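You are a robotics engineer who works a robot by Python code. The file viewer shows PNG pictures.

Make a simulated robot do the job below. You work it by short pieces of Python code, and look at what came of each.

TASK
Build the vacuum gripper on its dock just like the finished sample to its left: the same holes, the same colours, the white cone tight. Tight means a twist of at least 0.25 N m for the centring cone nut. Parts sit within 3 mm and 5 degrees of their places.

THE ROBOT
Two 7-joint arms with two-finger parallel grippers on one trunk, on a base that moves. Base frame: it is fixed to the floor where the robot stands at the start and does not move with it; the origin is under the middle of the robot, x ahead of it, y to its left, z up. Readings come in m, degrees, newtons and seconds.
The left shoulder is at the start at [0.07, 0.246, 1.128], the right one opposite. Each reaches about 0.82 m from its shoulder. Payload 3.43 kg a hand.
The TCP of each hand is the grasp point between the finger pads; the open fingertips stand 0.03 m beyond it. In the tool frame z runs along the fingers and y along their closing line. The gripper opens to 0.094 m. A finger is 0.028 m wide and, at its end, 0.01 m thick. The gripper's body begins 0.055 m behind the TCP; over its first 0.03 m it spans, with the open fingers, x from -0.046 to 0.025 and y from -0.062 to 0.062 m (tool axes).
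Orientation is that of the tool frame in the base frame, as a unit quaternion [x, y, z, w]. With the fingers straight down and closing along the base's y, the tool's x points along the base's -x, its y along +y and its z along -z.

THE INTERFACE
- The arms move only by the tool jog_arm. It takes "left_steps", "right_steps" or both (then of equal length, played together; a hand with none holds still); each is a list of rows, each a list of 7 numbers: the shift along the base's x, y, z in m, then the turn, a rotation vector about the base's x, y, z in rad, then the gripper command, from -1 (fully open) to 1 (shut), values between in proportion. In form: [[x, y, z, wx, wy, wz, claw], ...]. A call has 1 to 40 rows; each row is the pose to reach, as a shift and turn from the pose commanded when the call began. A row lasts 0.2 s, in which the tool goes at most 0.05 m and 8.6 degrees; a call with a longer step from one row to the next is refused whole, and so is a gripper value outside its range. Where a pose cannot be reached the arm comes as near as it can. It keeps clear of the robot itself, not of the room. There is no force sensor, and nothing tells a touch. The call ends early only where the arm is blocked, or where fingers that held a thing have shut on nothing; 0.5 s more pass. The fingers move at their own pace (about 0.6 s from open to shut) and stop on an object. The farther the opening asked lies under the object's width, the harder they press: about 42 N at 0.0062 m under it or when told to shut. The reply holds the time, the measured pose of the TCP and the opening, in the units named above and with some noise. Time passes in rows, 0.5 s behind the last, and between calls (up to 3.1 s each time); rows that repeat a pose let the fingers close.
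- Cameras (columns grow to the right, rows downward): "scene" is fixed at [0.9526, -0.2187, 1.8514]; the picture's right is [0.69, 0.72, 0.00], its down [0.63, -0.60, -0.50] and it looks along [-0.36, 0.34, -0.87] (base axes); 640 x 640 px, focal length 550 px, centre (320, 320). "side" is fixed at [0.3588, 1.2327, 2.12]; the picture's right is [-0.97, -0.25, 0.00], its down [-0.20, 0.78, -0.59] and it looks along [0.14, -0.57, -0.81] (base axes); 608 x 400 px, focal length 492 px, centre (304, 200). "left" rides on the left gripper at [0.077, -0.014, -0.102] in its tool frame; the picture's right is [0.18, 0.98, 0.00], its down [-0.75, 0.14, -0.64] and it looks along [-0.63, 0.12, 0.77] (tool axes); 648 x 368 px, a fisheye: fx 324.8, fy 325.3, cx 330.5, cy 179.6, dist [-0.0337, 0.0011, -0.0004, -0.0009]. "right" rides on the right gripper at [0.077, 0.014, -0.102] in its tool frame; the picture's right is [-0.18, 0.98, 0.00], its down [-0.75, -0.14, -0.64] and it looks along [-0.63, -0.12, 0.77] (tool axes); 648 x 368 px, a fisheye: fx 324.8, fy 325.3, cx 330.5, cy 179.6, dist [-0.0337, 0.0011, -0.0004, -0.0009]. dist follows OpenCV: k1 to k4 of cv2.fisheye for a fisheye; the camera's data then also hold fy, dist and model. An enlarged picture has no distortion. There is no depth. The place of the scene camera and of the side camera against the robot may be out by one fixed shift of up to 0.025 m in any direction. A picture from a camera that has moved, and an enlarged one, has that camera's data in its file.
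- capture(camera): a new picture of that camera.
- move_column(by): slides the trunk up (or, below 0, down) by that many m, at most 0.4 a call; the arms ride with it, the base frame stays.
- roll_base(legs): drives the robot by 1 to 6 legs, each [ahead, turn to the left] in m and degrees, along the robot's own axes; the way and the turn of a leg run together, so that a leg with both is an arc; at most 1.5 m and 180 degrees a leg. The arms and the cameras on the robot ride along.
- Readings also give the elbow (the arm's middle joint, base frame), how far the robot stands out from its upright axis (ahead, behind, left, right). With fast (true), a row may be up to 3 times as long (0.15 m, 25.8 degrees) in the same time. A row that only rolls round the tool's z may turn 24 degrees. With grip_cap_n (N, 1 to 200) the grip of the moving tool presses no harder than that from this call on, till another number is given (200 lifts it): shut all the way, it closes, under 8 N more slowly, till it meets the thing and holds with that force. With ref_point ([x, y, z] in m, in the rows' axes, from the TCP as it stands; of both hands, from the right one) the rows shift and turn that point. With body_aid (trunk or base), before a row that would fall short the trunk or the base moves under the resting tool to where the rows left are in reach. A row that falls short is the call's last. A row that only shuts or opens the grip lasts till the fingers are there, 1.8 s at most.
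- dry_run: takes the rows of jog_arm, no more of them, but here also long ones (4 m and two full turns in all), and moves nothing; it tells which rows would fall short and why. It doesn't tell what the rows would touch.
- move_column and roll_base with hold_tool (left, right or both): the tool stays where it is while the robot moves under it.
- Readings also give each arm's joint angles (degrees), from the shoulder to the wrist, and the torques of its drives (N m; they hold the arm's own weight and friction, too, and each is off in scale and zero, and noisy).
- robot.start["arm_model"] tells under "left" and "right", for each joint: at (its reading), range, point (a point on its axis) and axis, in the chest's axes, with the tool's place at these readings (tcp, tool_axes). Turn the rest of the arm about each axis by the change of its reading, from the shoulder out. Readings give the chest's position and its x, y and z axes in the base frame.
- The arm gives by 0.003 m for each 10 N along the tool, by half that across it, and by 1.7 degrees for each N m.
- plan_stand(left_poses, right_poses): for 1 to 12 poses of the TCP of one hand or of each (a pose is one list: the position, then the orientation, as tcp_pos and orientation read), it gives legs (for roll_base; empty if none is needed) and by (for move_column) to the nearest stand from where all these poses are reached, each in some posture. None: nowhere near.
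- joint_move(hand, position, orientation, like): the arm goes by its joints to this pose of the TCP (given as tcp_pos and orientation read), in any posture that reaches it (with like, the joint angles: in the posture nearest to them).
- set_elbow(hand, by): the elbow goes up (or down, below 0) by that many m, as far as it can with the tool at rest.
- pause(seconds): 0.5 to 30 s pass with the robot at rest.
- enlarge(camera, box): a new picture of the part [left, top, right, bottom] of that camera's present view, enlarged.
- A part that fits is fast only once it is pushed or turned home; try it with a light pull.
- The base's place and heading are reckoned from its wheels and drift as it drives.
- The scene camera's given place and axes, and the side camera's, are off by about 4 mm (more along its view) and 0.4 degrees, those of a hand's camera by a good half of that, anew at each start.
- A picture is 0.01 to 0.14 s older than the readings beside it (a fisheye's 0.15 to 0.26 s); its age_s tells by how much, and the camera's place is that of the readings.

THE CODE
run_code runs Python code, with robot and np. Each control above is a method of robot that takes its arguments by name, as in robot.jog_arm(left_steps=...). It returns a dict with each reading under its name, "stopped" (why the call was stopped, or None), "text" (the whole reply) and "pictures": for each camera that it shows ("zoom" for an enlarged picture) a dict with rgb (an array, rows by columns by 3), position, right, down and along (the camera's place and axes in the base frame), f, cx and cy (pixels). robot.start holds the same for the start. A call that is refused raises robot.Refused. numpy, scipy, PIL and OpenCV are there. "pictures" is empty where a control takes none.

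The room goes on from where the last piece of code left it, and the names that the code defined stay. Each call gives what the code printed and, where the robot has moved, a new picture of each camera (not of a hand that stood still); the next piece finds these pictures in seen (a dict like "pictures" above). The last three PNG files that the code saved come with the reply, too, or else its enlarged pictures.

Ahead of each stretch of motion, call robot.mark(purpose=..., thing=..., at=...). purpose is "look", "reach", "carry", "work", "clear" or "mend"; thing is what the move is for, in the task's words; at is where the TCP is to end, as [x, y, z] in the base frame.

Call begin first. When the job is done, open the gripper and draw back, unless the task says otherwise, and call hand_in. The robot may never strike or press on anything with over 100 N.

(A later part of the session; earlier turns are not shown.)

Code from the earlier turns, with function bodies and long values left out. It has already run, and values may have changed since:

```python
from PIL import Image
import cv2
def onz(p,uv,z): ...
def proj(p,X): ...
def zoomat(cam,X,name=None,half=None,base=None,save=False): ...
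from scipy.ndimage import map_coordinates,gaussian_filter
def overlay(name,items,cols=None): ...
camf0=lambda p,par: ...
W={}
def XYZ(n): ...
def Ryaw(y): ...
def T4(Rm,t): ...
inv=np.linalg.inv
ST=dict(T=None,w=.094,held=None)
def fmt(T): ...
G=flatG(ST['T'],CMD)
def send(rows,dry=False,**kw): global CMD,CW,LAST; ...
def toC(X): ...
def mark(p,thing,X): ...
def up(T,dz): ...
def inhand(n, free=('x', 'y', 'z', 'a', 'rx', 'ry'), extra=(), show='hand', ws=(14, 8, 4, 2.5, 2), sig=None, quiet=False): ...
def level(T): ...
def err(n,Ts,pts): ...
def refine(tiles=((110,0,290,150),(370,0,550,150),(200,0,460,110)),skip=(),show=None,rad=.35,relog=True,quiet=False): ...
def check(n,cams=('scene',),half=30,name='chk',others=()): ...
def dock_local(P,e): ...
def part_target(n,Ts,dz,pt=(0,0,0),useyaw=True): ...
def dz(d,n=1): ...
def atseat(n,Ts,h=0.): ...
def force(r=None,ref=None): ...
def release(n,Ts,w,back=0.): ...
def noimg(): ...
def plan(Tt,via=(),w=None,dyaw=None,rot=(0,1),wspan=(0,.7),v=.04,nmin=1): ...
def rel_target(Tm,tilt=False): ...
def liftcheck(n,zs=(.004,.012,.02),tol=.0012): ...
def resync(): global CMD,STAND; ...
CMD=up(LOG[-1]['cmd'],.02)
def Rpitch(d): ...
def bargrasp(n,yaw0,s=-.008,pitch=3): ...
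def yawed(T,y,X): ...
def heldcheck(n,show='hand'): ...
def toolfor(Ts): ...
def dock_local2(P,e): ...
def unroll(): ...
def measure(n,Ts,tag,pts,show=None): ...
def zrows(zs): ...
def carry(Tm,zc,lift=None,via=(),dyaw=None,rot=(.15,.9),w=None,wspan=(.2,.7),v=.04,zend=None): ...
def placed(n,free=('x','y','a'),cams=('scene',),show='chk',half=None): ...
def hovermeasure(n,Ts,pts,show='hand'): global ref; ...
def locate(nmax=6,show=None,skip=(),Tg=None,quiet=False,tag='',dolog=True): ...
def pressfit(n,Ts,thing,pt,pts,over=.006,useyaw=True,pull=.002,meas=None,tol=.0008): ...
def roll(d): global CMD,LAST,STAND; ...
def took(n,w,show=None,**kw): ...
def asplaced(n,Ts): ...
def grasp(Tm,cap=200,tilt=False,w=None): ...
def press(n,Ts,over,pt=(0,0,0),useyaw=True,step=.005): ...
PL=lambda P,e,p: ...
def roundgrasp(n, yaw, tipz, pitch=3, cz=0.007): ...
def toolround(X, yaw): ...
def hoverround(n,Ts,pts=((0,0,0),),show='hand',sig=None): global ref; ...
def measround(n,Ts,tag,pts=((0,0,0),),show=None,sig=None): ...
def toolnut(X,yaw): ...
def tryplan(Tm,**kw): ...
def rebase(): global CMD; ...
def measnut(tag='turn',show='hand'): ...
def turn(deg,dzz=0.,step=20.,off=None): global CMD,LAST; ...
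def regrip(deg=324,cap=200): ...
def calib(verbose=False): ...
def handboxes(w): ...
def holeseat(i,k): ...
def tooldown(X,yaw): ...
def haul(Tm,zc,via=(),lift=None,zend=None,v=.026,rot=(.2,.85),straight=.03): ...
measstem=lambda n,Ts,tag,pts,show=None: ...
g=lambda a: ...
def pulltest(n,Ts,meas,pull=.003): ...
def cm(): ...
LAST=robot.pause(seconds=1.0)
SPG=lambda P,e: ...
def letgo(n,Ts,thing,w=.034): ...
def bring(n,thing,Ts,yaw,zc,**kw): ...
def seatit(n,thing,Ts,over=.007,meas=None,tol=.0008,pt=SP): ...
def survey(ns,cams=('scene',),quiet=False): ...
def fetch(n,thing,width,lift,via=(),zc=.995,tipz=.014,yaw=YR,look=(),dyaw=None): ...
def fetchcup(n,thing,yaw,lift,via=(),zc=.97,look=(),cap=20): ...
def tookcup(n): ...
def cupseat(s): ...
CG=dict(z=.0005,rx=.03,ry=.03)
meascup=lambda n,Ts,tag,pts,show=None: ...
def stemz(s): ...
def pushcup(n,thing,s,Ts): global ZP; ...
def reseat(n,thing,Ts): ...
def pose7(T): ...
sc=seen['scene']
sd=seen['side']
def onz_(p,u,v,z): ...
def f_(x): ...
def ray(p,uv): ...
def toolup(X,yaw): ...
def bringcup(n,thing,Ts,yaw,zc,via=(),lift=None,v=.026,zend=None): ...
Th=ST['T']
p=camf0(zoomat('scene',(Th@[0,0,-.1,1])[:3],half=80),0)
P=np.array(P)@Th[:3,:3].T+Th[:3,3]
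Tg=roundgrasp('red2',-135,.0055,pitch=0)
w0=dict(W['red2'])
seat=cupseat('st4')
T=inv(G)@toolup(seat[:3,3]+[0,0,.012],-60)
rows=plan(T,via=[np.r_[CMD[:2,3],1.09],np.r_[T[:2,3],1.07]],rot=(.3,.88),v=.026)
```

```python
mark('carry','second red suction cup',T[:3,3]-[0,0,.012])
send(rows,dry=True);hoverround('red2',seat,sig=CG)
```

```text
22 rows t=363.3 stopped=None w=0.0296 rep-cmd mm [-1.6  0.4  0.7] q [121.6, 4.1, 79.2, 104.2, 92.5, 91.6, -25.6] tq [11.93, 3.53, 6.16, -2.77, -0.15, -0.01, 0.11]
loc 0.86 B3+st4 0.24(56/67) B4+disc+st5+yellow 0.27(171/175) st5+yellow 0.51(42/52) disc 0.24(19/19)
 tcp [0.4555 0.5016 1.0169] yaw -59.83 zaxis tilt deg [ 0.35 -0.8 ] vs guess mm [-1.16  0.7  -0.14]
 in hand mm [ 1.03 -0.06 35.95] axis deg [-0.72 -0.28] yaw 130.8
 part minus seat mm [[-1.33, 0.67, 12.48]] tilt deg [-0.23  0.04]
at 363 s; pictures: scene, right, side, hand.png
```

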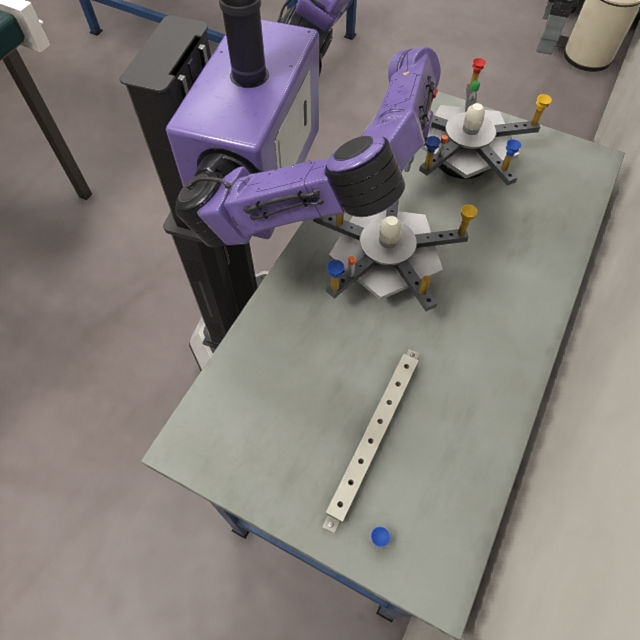

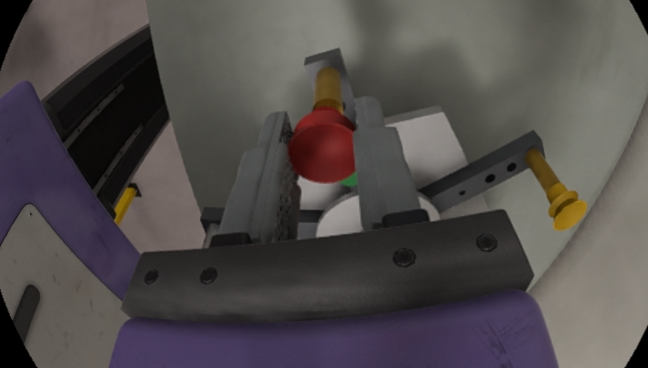

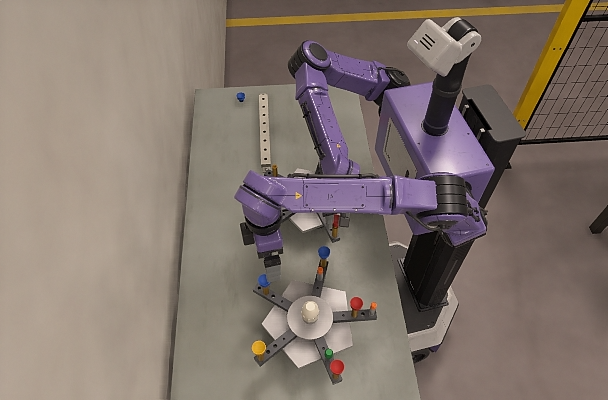

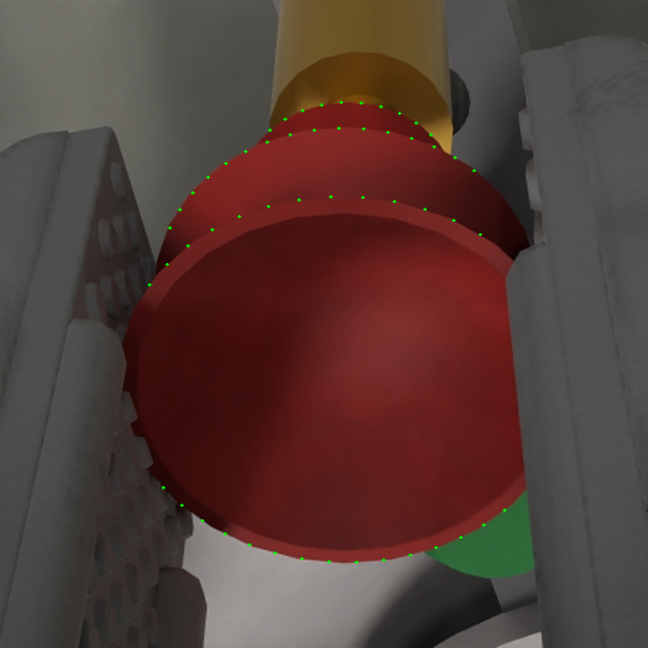

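```python
pushcup('red2','second red suction cup','st4',seat)
```

```text
6 rows t=364.9 stopped=None w=0.0296 rep-cmd mm [-1.1  1.4  8.4] q [120.3, 4.1, 78.2, 104.9, 91.4, 89.9, -24.3] tq [7.52, 0.54, 1.97, -0.49, -0.01, -0.07, 0.1]
loc 0.87 B4+st5+yellow 0.29(159/163) B3+st4 0.50(42/52) st5+yellow 0.48(46/58)
 tcp [0.4566 0.5005 1.0036] yaw -59.85 zaxis tilt deg [ 0.47 -0.66] vs guess mm [-0.21 -0.45 -1.52]
 in hand mm [ 1.11 -0.08 35.81] axis deg [-0.72 -0.16] yaw 130.8
 part minus seat mm [[-0.2, -0.29, -0.69]] tilt deg [-0.25 -0.05]
 force [ -1.3   1.1 -15.7]
 stem foot dz mm 0.06 0.51
3 rows t=365.8 stopped=None w=0.0296 rep-cmd mm [-2.4 -0.1  0. ] q [120.6, 4.1, 78.5, 104.7, 91.7, 90.5, -24.8] tq [13.22, 3.58, 6.57, -3.1, -0.04, 0.17, 0.03]
loc 0.85 B4+st5+yellow 0.33(161/164) B3+st4 0.37(29/52) st5+yellow 0.44(42/56)
 tcp [0.4565 0.5009 1.0052] yaw -59.80 zaxis tilt deg [ 0.53 -0.79] vs guess mm [-0.29  0.09 -1.69]
 in hand mm [ 1.05 -0.12 35.75] axis deg [-0.61 -0.06] yaw 130.81
 part minus seat mm [[-0.26, -0.07, 0.99]] tilt deg [-0.27  0.24]
 force [ 0.2 -0.7  2.8]
 rose mm 1.63
 stem foot dz mm 1.4 0.4
cup rose 1.6296195285812054 stem rose 1.3410644544604722
at 366 s; pictures: scene, right, side, hand.png, m1.png
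```

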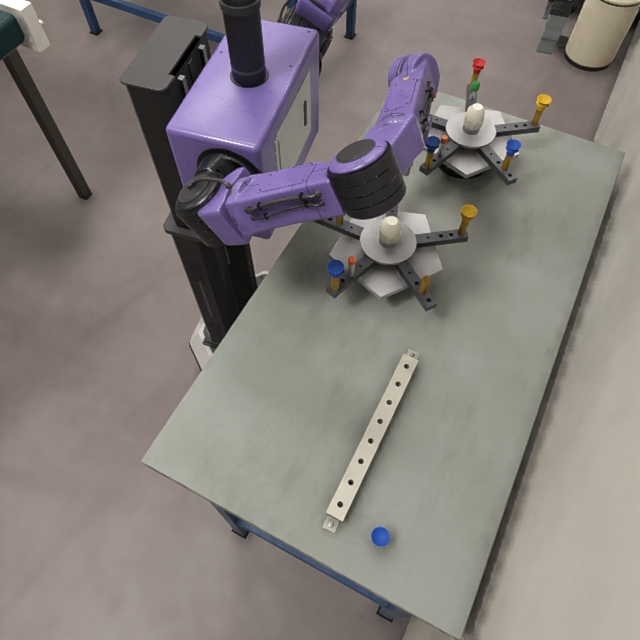

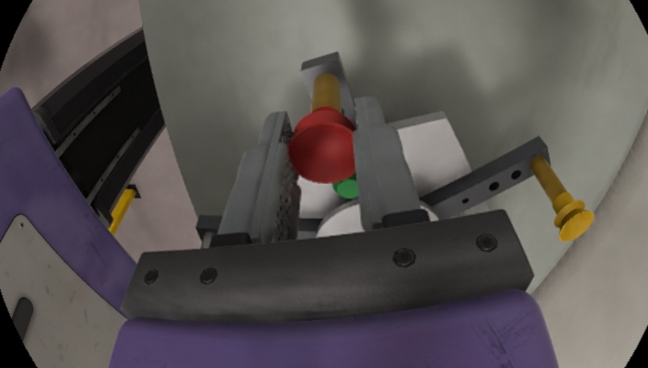

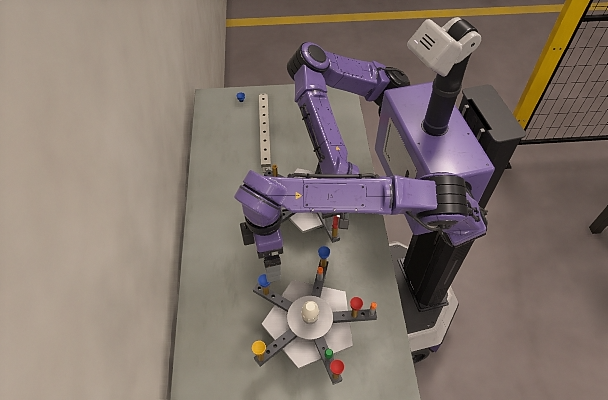

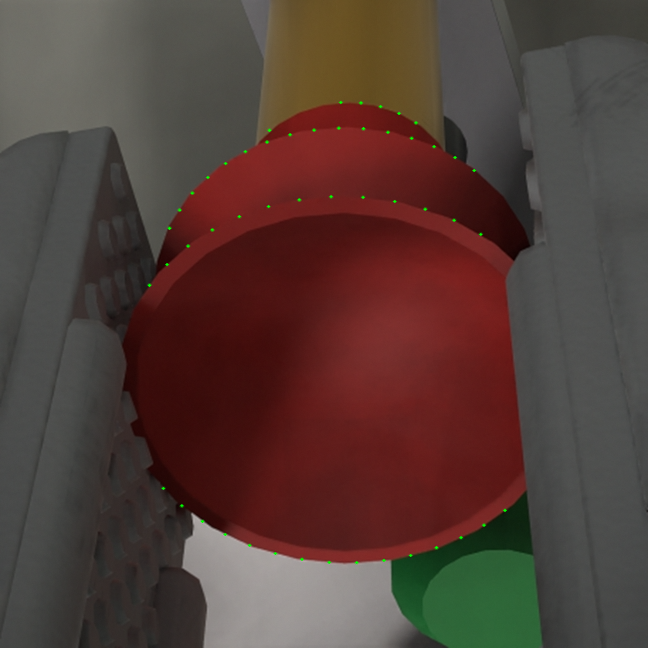

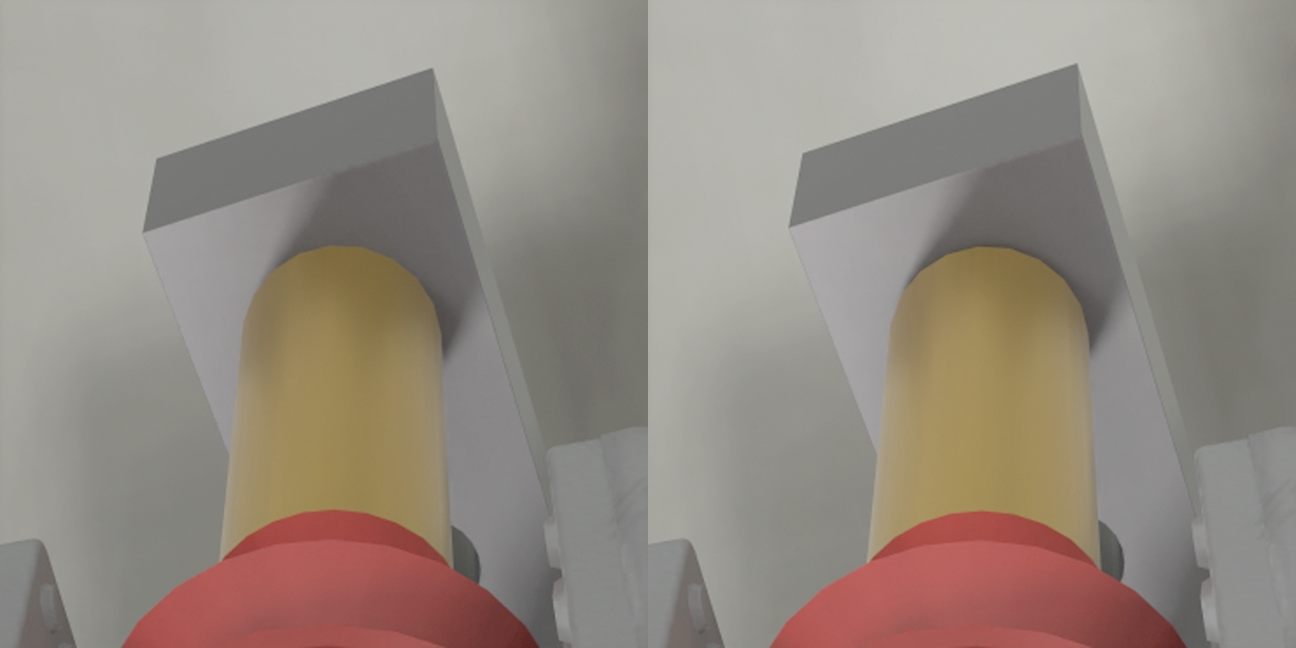

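```python
reseat('red2','second red suction cup',seat)
print([onz(sc,uv,.85).round(3) for uv in((343,520),(419,360))])
calib();Tg=roundgrasp('blue2',-90,.0055,pitch=0);mark('reach','second blue suction cup',toC(Tg[:3,3]))
carry(up(Tg,.034),.98,lift=1.10,via=[(.56,.385,1.09),(.74,.18,1.06)],w=.05,wspan=(.3,.7))
locate(tag='pre',Tg=G@CMD,show='loc');print(fmt(Tg));survey(['st2','red2','yellow','green'],('scene','side'))
```

```text
2 rows t=366.5 stopped=None w=0.0296 rep-cmd mm [-1.9 -0.6  7. ] q [120.2, 4.2, 78.3, 105.1, 91.3, 89.8, -24.2] tq [7.87, 1.3, 2.11, 0.29, 0.26, 0.21, 0.11]
loc 0.89 B4+st5+yellow 0.28(160/164) B3+st4 0.51(35/52) st5+yellow 0.49(47/57)
 tcp [0.4565 0.5007 1.0035] yaw -59.79 zaxis tilt deg [ 0.48 -0.67] vs guess mm [-0.26 -0.19 -1.08]
 in hand mm [ 1.04 -0.11 35.74] axis deg [-0.56 -0.08] yaw 130.81
 part minus seat mm [[-0.28, -0.12, -0.68]] tilt deg [-0.26  0.15]
 force [ -0.9  -2.2 -13.4]
2 rows t=367.4 stopped=None w=0.0498 rep-cmd mm [-1.2 -0.3  0.5] q [120.2, 4.2, 78.2, 105.2, 91.3, 89.9, -24.2] tq [12.96, 3.69, 6.45, -2.7, -0.11, 0.17, 0.08]
[array([ 0.856, -0.071,  0.85 ]), array([0.745, 0.257, 0.85 ])]
25 rows t=372.9 stopped=None w=0.0498 rep-cmd mm [-0.1  0.3  1.6] q [123.4, 73.3, 39.3, 66.3, 78.5, 92.2, -102.0] tq [11.53, -7.55, 6.35, -1.31, -0.13, 0.0, 0.11]
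loc 0.94 blue2 0.39(65/68)
 tcp [ 0.9278 -0.0462  0.9089] yaw -90.00 zaxis tilt deg [-0.11 -0.39] vs guess mm [0.86 1.83 1.4 ]
[ 0.9269 -0.048   0.8735] yaw -90.00 zaxis tilt deg [0. 0.]
  st2 2 shift [0.01, -0.01, -0.17, -0.13] med 0.24
  red2 2 shift [-0.05, 0.39] med 0.13
  yellow 1 shift [-0.11, 0.66] med 0.11
  green 2 shift [0.08, -0.13, -2.59, -2.18] med 0.11
at 373 s; pictures: scene, right, side, loc.png
```

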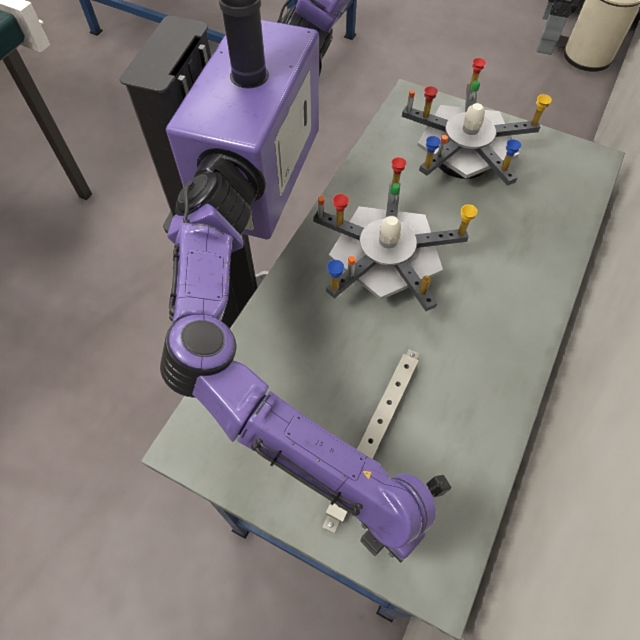

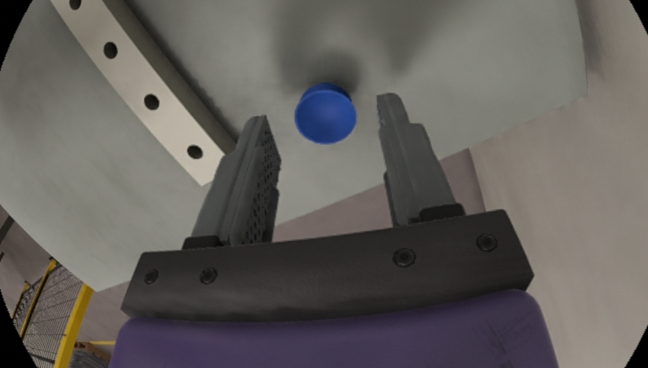

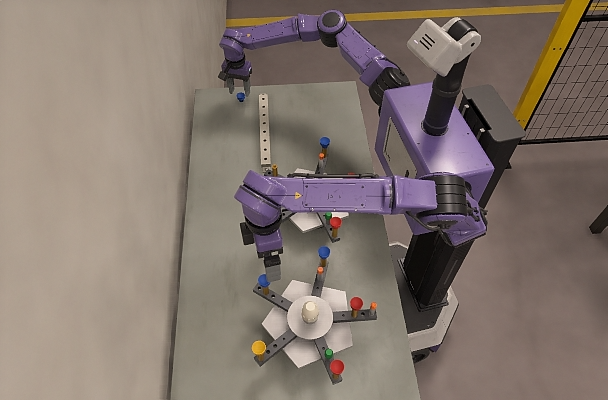

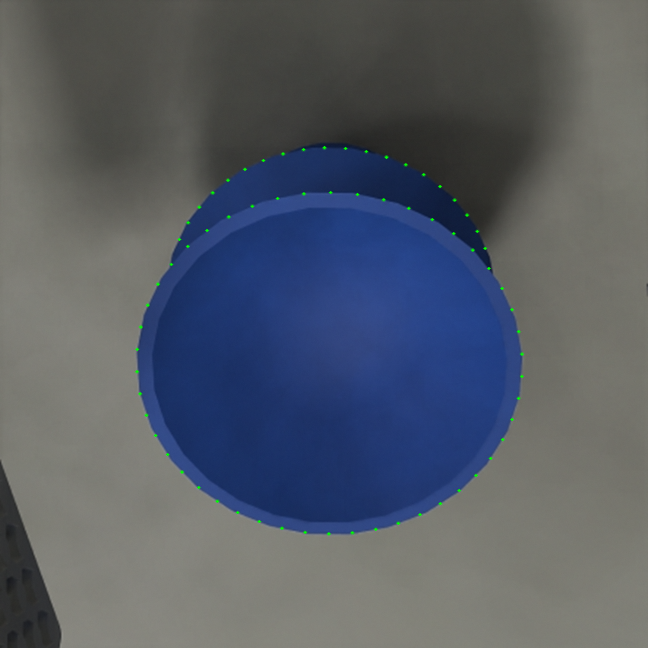

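```python
grasp(Tg,cap=20);tookcup('blue2')
assert np.hypot(*ST['rel'][:2,2])<.1 and np.hypot(*ST['rel'][:2,3])<.004
seat=cupseat('st2')
bringcup('blue2','second blue suction cup',seat,-90,1.05,lift=.99)
```

```text
5 rows t=375.6 stopped=None w=0.0300 rep-cmd mm [-1.1  1.2 -0.3] q [117.6, 72.6, 39.9, 65.3, 82.7, 86.0, -100.2] tq [11.33, -6.97, 6.08, -1.89, -0.02, 0.06, 0.02]
 in hand mm [ 0.44 -0.71 35.18] axis deg [-0.    1.28] yaw 89.86
25 rows t=378.2 stopped=stopped in row 9 (right hand): the held thing left the tool; the commanded pose is now the measured one w=0.0085 rep-cmd mm [ 184.3 -295.   -16.7] q [144.2, 78.5, 38.0, 90.4, 62.7, 111.5, -90.4] tq [11.08, -9.78, 7.46, -0.31, -0.1, 0.04, 0.13]
time_s: 378.2
left_tcp_pos: [0.5594, 0.7602, 1.2364]
left_orientation: [-0.243, 0.97, 0.0, 0.001]
left_width: 0.0939
left_joint angles: [154.9, 17.0, 21.0, 65.0, 15.7, -117.2, 50.2]
left_joint torques: [17.17, -1.72, 2.57, -6.0, 0.36, -0.09, 0.13]
left_elbow: [0.2475, 0.6483, 1.3698]
right_tcp_pos: [0.8643, 0.0349, 0.9987]
right_orientation: [0.709, 0.705, 0.002, 0.004]
right_width: 0.0085
right_joint angles: [144.2, 78.5, 38.0, 90.4, 62.7, 111.5, -90.4]
right_joint torques: [11.08, -9.78, 7.46, -0.31, -0.1, 0.04, 0.13]
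right_elbow: [0.5763, -0.1366, 1.1754]
right joints allow a turn about the tool's z of: [260.0, -80.0]
trunk travel left (down, up): [-0.708, 0.132]
robot x, y, heading: [0.209, 0.2671, 28.3]
stands out: [0.601, 0.272, 0.389, 0.596]
chest position: [0.2097, 0.2665, 1.1278]
chest axes: [[0.8819, 0.4714, -0.0001], [-0.4714, 0.8819, 0.0001], [0.0001, 0.0, 1.0]]
stopped in row 9 (right hand): the held thing left the tool; the commanded pose is now the measured one
Traceback (most recent call last):
  File "code116", line 4, in <module>
    bringcup('blue2','second blue suction cup',seat,-90,1.05,lift=.99)
    ~~~~~~~~^^^^^^^^^^^^^^^^^^^^^^^^^^^^^^^^^^^^^^^^^^^^^^^^^^^^^^^^^^
  File "code107", line 7, in bringcup
    carry(f(Ts[:3,3]+[0,0,.012],yaw),zc,lift=lift,via=via,v=v,zend=zend,rot=(.15,.85))
    ~~~~~^^^^^^^^^^^^^^^^^^^^^^^^^^^^^^^^^^^^^^^^^^^^^^^^^^^^^^^^^^^^^^^^^^^^^^^^^^^^^
  File "code43", line 4, in carry
    return send(plan(T,via=[a,*[toC(x) for x in via],b],rot=rot,dyaw=dyaw,w=w,wspan=wspan,v=v),dry=True)
  File "code21", line 37, in send
    if r['stopped']: print(r['text']);raise RuntimeError('stopped')
                                      ^^^^^^^^^^^^^^^^^^^^^^^^^^^^^
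RuntimeError: stopped
at 378 s; pictures: scene, right, side, hand.png
```

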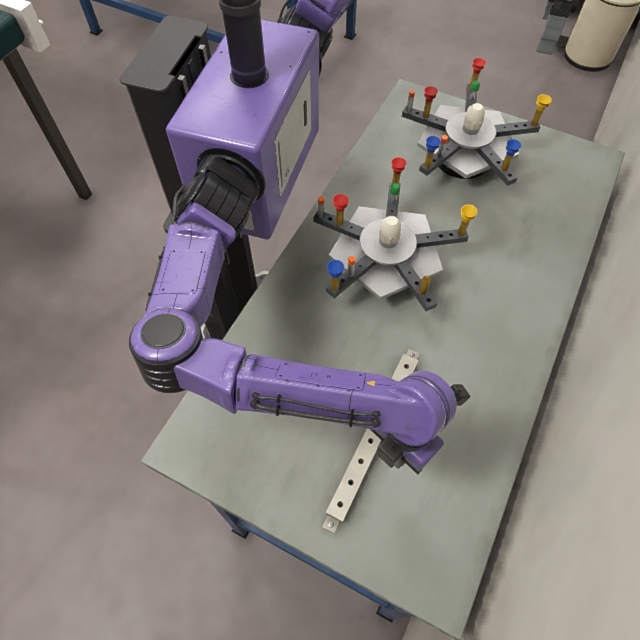

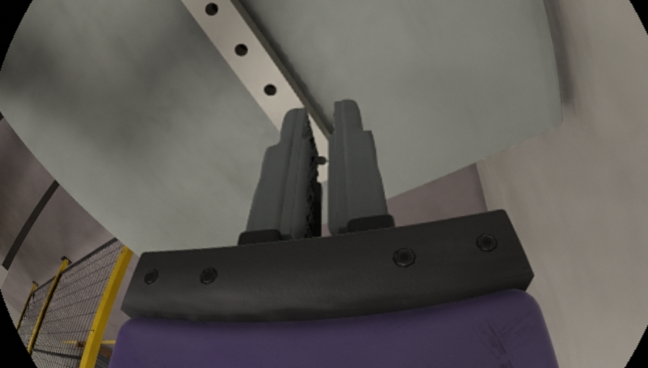

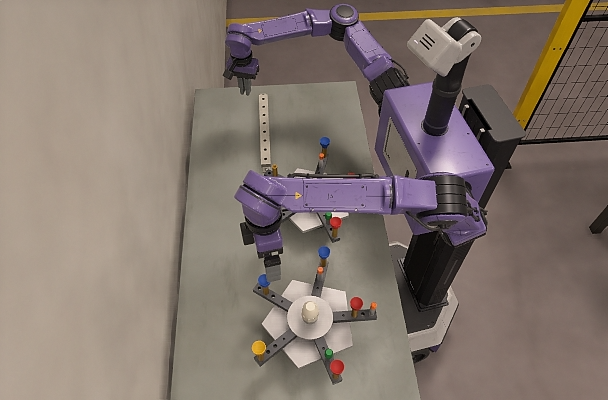

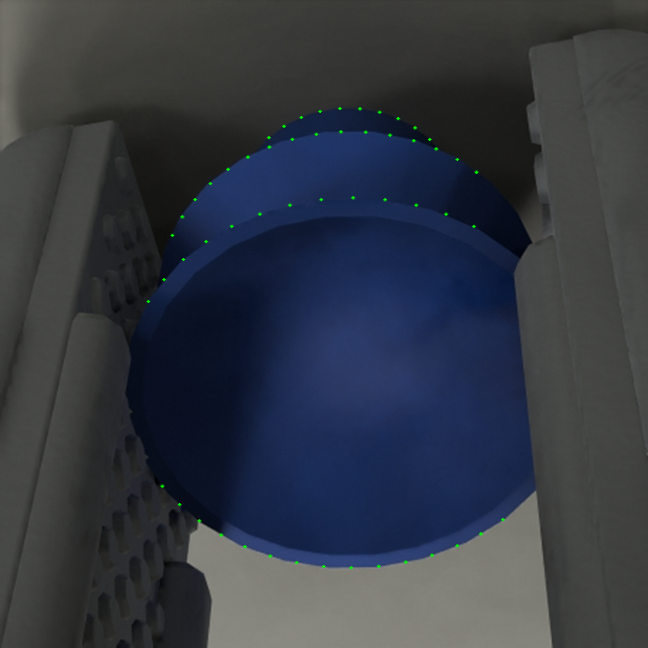

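```python
def blues(p,thr=25):
    a=p['rgb'].astype(int);m=((a[...,2]-a[...,0]>thr)&(a[...,1]>=a[...,0]+2)).astype(np.uint8)
    n,l,s,c=cv2.connectedComponentsWithStats(m);return [(c[i].round(0).tolist(),int(s[i,4])) for i in range(1,n) if s[i,4]>=3]
for c in('scene','side','right','left'):
    p=robot.capture(camera=c)['pictures'][c];print(c,blues(p))
p1=robot.enlarge(camera='side',box=[170,20,400,171])['pictures']['zoom'];Image.fromarray(p1['rgb']).resize((1216,800)).save('a1.png')
p2=robot.enlarge(camera='scene',box=[220,340,520,640])['pictures']['zoom'];Image.fromarray(p2['rgb']).save('a2.png')
p3=robot.capture(camera='left')['pictures']['left'];p4=robot.capture(camera='right')['pictures']['right'];Image.fromarray(np.vstack([p3['rgb'],p4['rgb']])).resize((972,1104)).save('a3.png')
```

```text
scene [([89.0, 14.0], 206), ([135.0, 9.0], 500), ([292.0, 3.0], 40), ([214.0, 35.0], 142), ([432.0, 143.0], 194), ([513.0, 146.0], 203), ([335.0, 267.0], 268), ([319.0, 566.0], 758)]
side [([324.0, 141.0], 84), ([324.0, 252.0], 122), ([263.0, 280.0], 109)]
right []
left [([273.0, 28.0], 729), ([638.0, 200.0], 1727)]
at 379 s; pictures: a1.png, a2.png, a3.png
```

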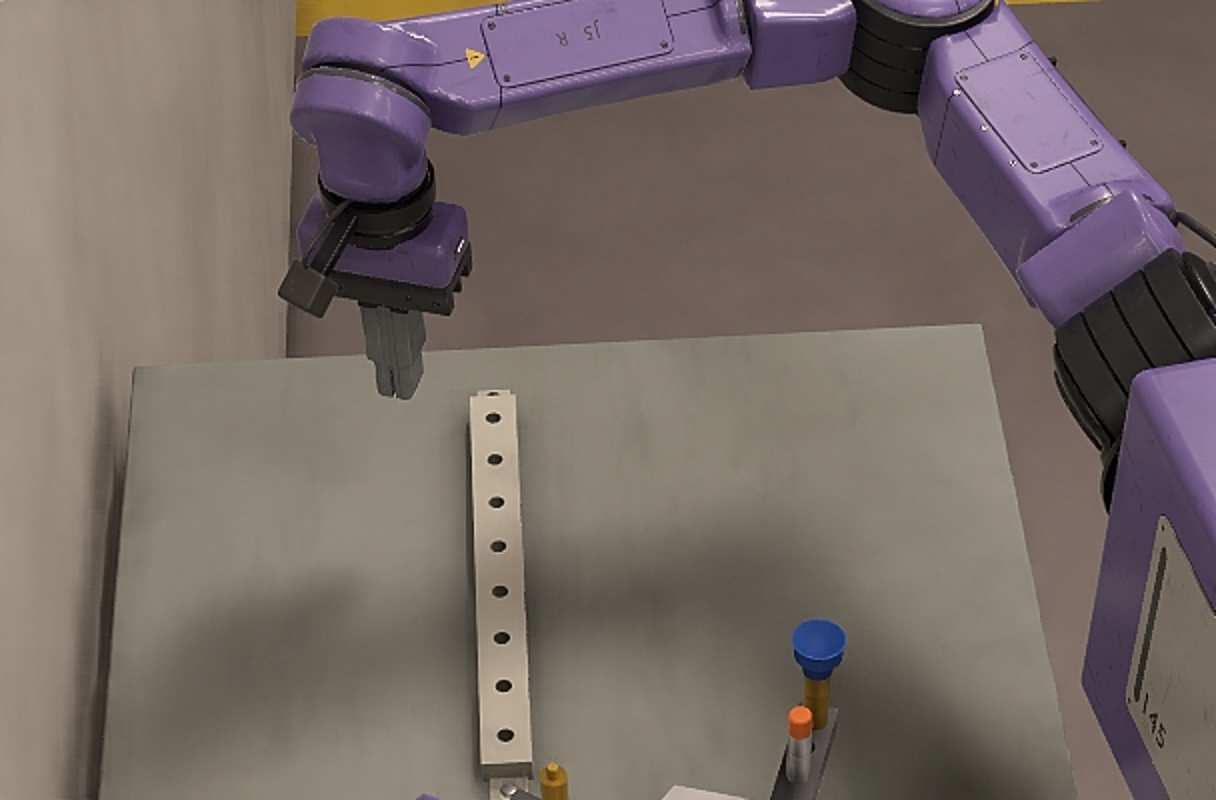

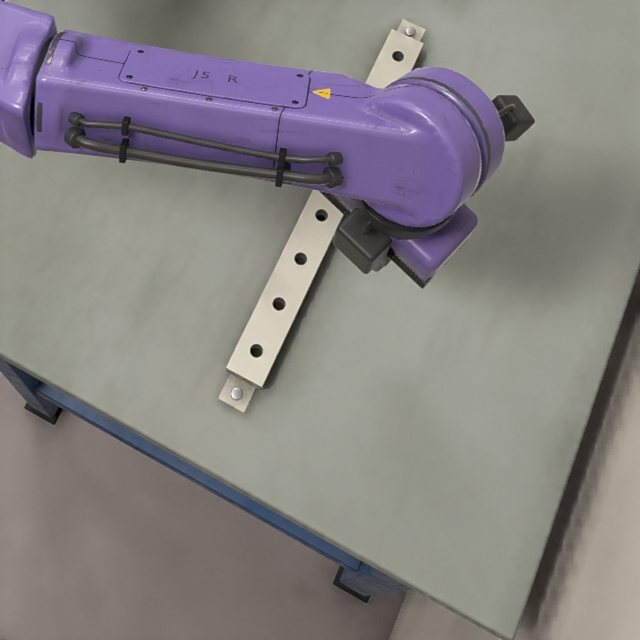

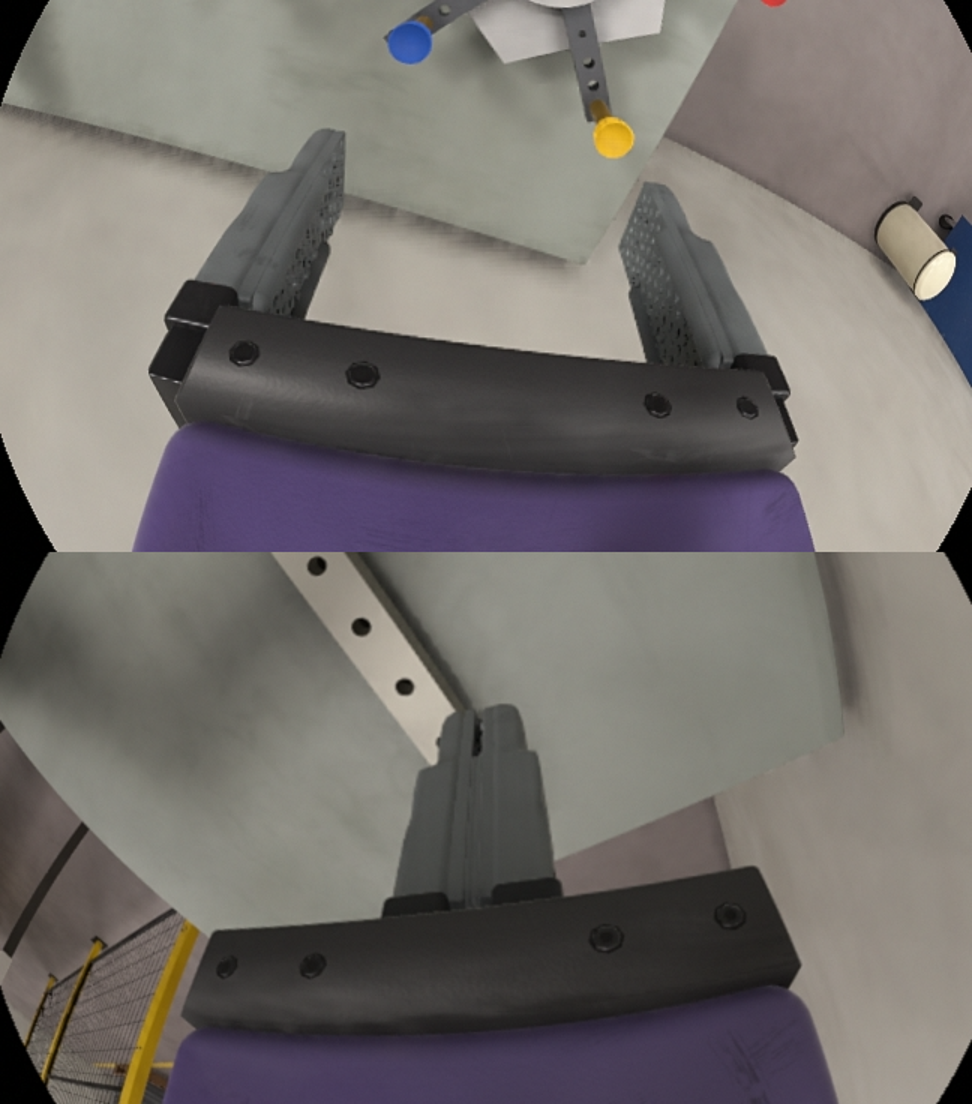

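```python
s1=robot.capture(camera='scene')['pictures']['scene'];s2=robot.capture(camera='side')['pictures']['side']
Image.fromarray(g(s1['rgb'])).resize((1280,1280),Image.LANCZOS).save('a1.png')
Image.fromarray(g(s2['rgb'])).resize((1520,1000),Image.LANCZOS).save('a2.png')
def dif(a,b):
    a=gaussian_filter(a.astype(float),(1,1,0));b=gaussian_filter(b.astype(float),(1,1,0));b*=np.median(a/(b+1),axis=(0,1))
    return np.clip(128+(a-b)*4,0,255).astype(np.uint8)
d1=dif(s1['rgb'],sc['rgb']);d2=dif(s2['rgb'],sd['rgb']);D=np.zeros((640,1248,3),np.uint8);D[:,:640]=d1;D[:400,640:]=d2;Image.fromarray(D).save('a3.png')
for uv in[(143,462),(400,80),(623,153),(463,640)]: print(onz(s1,uv,.838).round(3))
for uv in[(240,535),(386,618),(400,640),(0,640),(200,640)]: print('floor',uv,onz(s1,uv,0).round(3))
```

```text
[ 0.527 -0.263  0.838]
[0.13  0.886 0.838]
[0.719 1.084 0.838]
[ 1.116 -0.06   0.838]
floor (240, 535) [ 0.58  -0.213  0.   ]
floor (386, 618) [ 1.058 -0.049  0.   ]
floor (400, 640) [ 1.125 -0.061  0.   ]
floor (0, 640) [ 0.318 -0.9    0.   ]
floor (200, 640) [ 0.721 -0.481  0.   ]
at 379 s; pictures: a1.png, a2.png, a3.png
```

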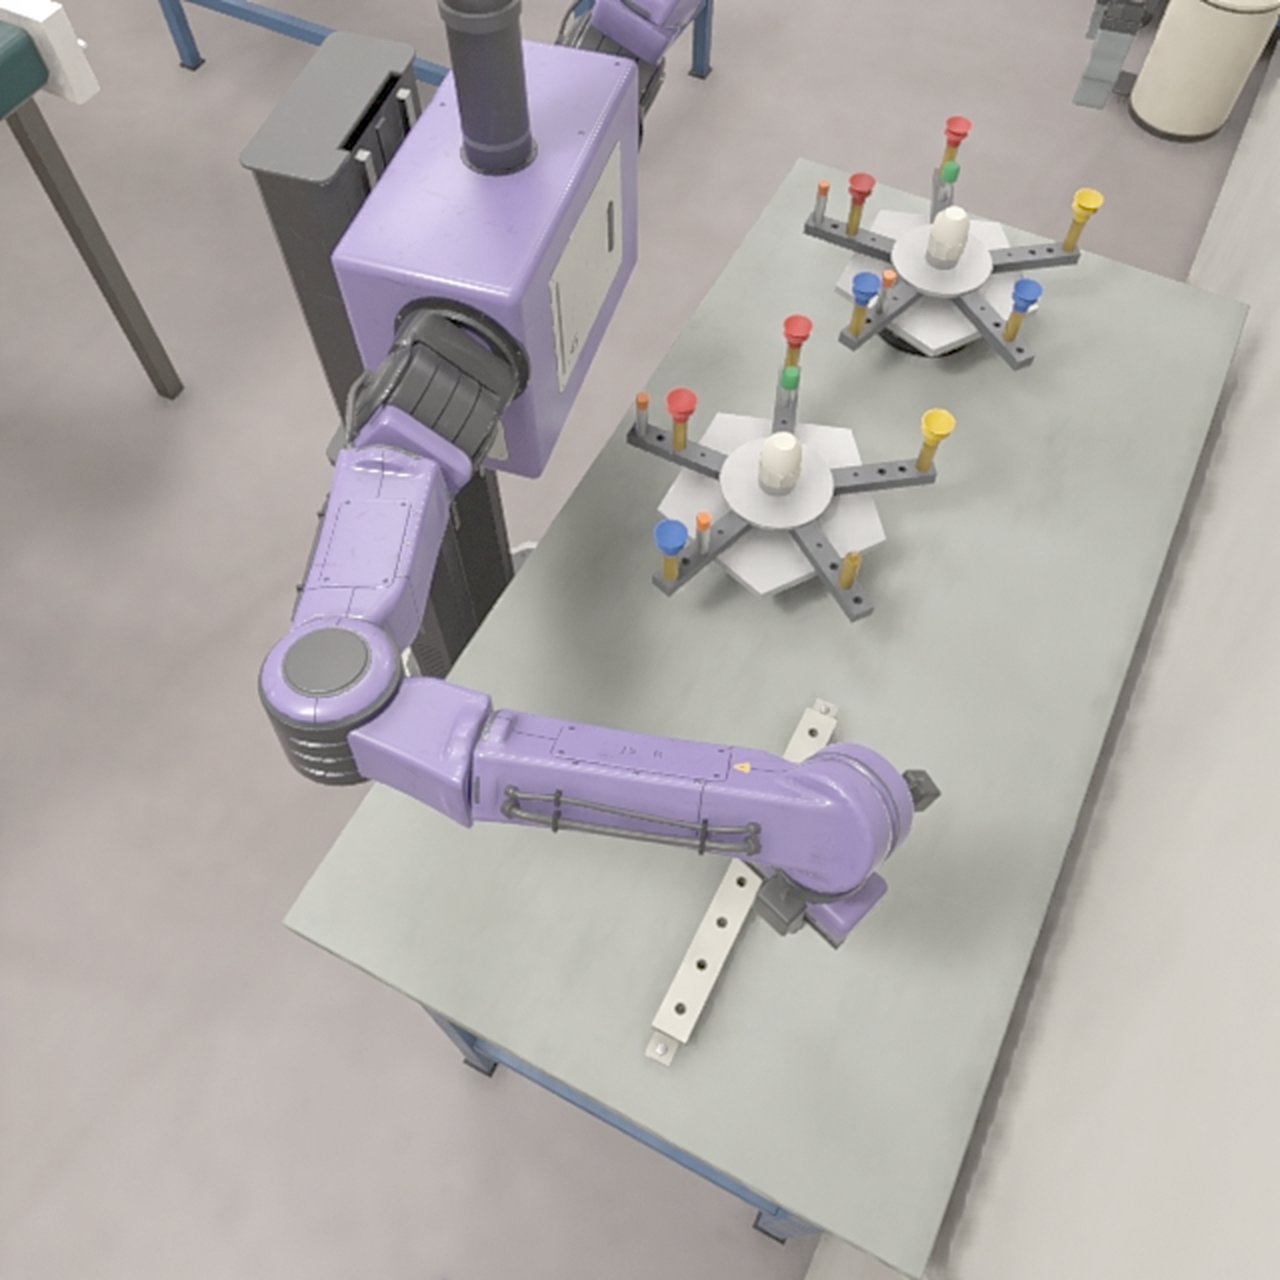

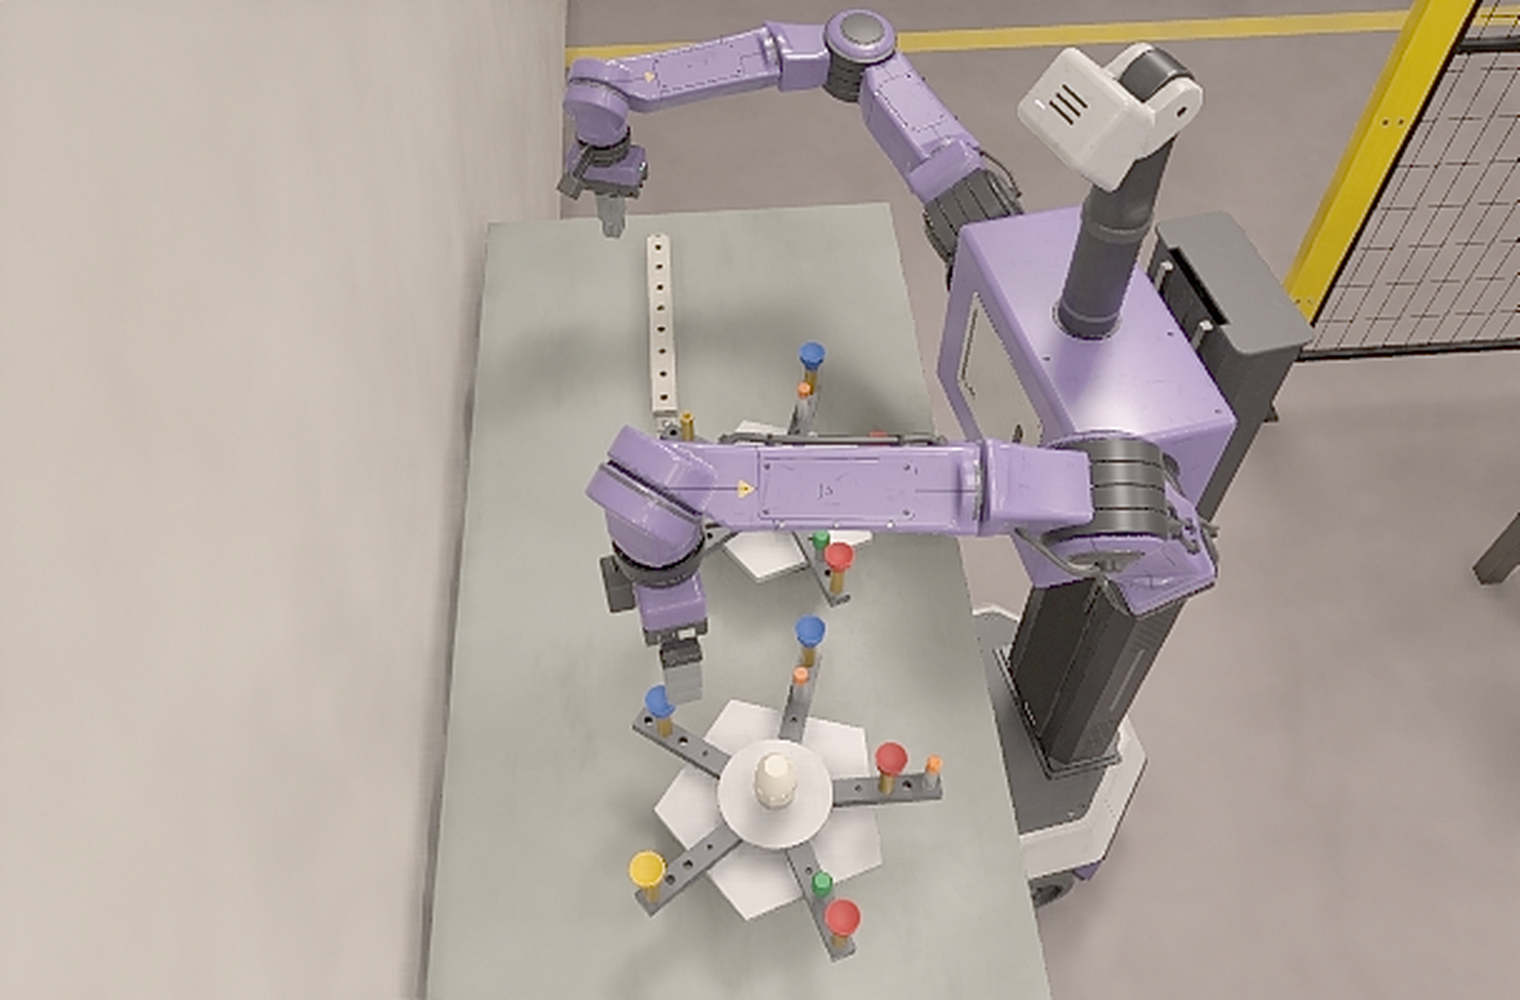

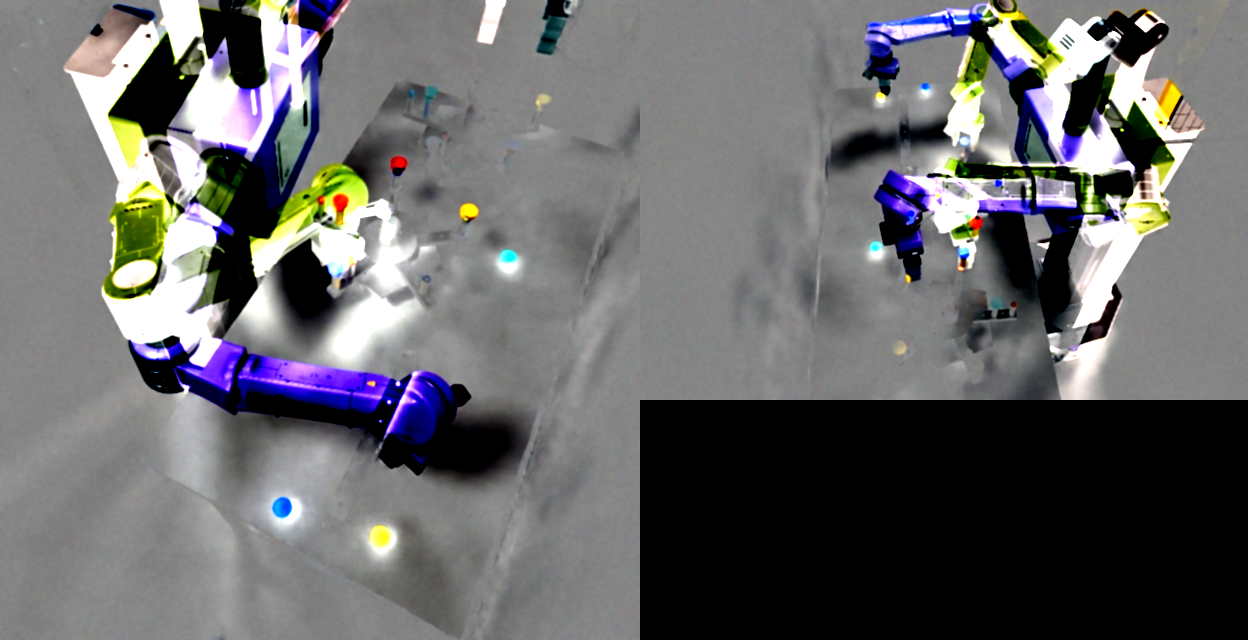

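```python
TC=np.array([[.527,-.263],[1.116,-.06],[.719,1.084],[.13,.886]])
ex=(TC[1]-TC[0]);ex/=np.linalg.norm(ex);ey=np.array([-ex[1],ex[0]]);print(ex,np.degrees(np.arctan2(ex[1],ex[0])))
def topview(p,z,xr=(-1.2,2.0),yr=(-2.2,1.6),res=.005):
    xs=np.arange(xr[1],xr[0],-res);ys=np.arange(yr[1],yr[0],-res);X,Y=np.meshgrid(xs,ys,indexing='ij');P=np.c_[X.ravel(),Y.ravel(),np.full(X.size,z)]
    uv=proj(p,P).astype(np.float32);uv[(P-p['position'])@np.array(p['along'])<.02]=-10
    return cv2.remap(p['rgb'],uv[:,0].reshape(X.shape),uv[:,1].reshape(X.shape),cv2.INTER_LINEAR)
def deco(im,xr=(-1.2,2.0),yr=(-2.2,1.6),res=.005):
    im=np.ascontiguousarray(im);f=lambda x,y:(int((yr[1]-y)/res),int((xr[1]-x)/res))
    for x in np.arange(np.ceil(xr[0]*2)/2,xr[1],.5): cv2.line(im,f(x,yr[0]),f(x,yr[1]),(255,255,255),1);cv2.putText(im,'x%.1f'%x,f(x,yr[1]),0,.45,(255,255,0))
    for y in np.arange(np.ceil(yr[0]*2)/2,yr[1],.5): cv2.line(im,f(xr[0],y),f(xr[1],y),(255,255,255),1);cv2.putText(im,'y%.1f'%y,f(xr[0]+.03,y),0,.45,(255,255,0))
    cv2.polylines(im,[np.array([f(*c) for c in TC])],True,(0,255,0),1);cv2.circle(im,f(.927,-.048),4,(0,0,255),-1);return im
Image.fromarray(np.hstack([deco(g(topview(s1,0))),deco(g(topview(s2,0)))])).save('a1.png')
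ims=[zoomat('scene',(.55,.376,.86),half=100),zoomat('scene',(.465,.76,.86),half=100)]
Image.fromarray(np.hstack([g(p['rgb']) for p in ims])).save('a2.png')
ims=[zoomat('side',(.55,.376,.86),half=110),zoomat('side',(.465,.76,.86),half=110)]
Image.fromarray(np.hstack([g(p['rgb']) for p in ims])).save('a3.png')
```

```text
[0.9454 0.3258] 19.01661188042738
at 379 s; pictures: a1.png, a2.png, a3.png
```

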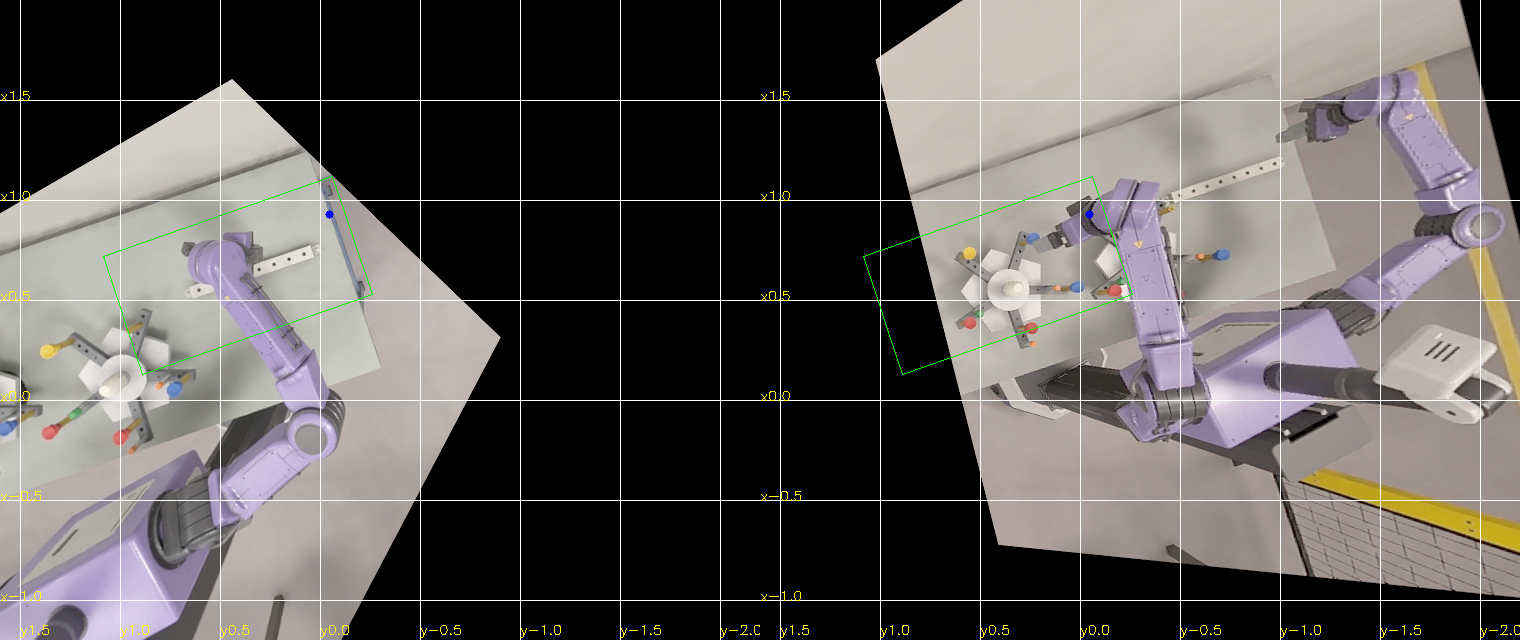

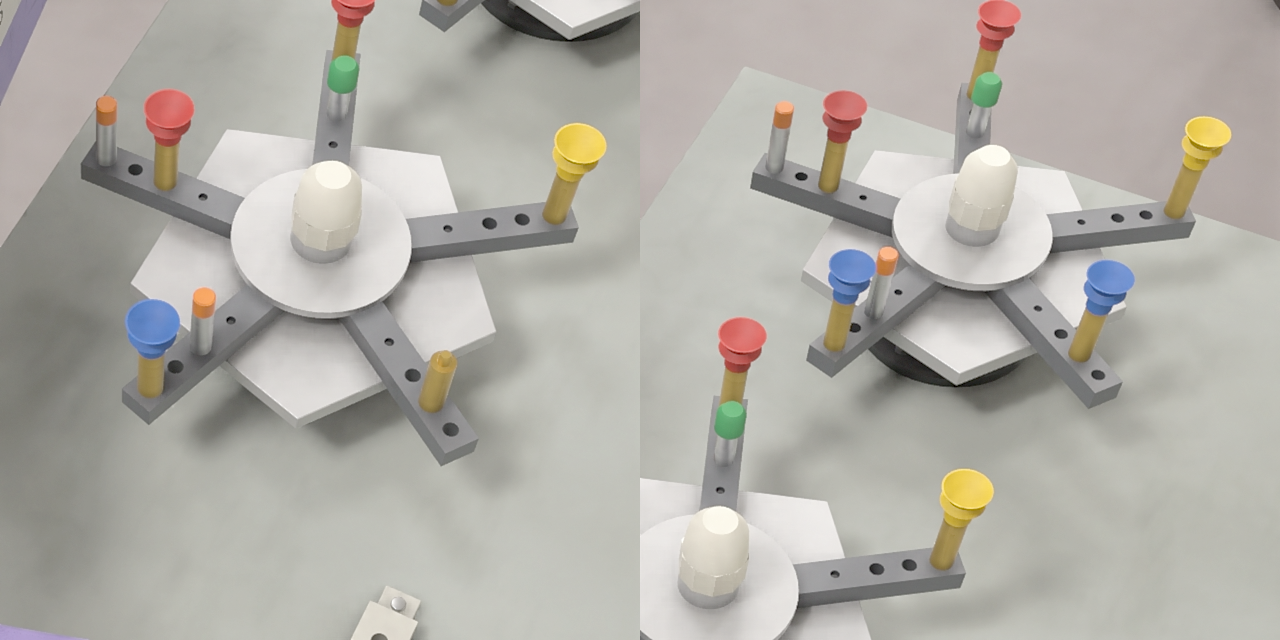

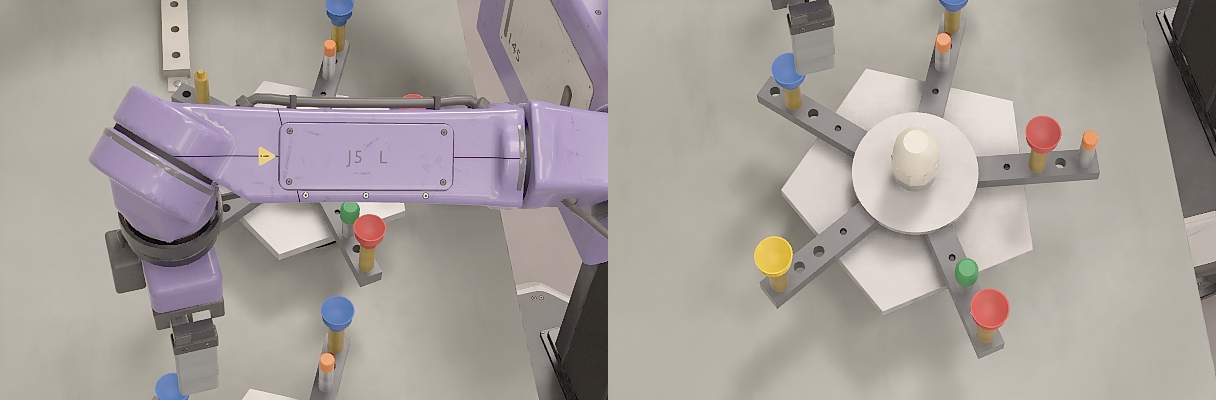

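```python
resync();ST['held']=None;BL2=W.pop('blue2')
T=T4(Ryaw(-71)@Rpitch(0),np.array([.80,-.26,1.0]))
mark('mend','second blue suction cup',T[:3,3])
send(plan(T,w=.094,wspan=(0,.5)),dry=True)
p=robot.capture(camera='right')['pictures']['right'];print(blues(p,15))
Image.fromarray(g(p['rgb'])).resize((1296,736),Image.LANCZOS).save('a1.png')
```

```text
[0.8651 0.0341 0.999 ] yaw -90.29 zaxis tilt deg [ 0.37 -0.22]
11 rows t=381.7 stopped=None w=0.0926 rep-cmd mm [-0.5  0.6 -0.5] q [117.8, 106.1, 83.4, 72.5, 25.5, 136.0, -166.9] tq [3.05, -8.36, 6.76, 2.7, 0.02, 0.01, 0.02]
[([315.0, 32.0], 73)]
at 382 s; pictures: scene, right, side, a1.png
```

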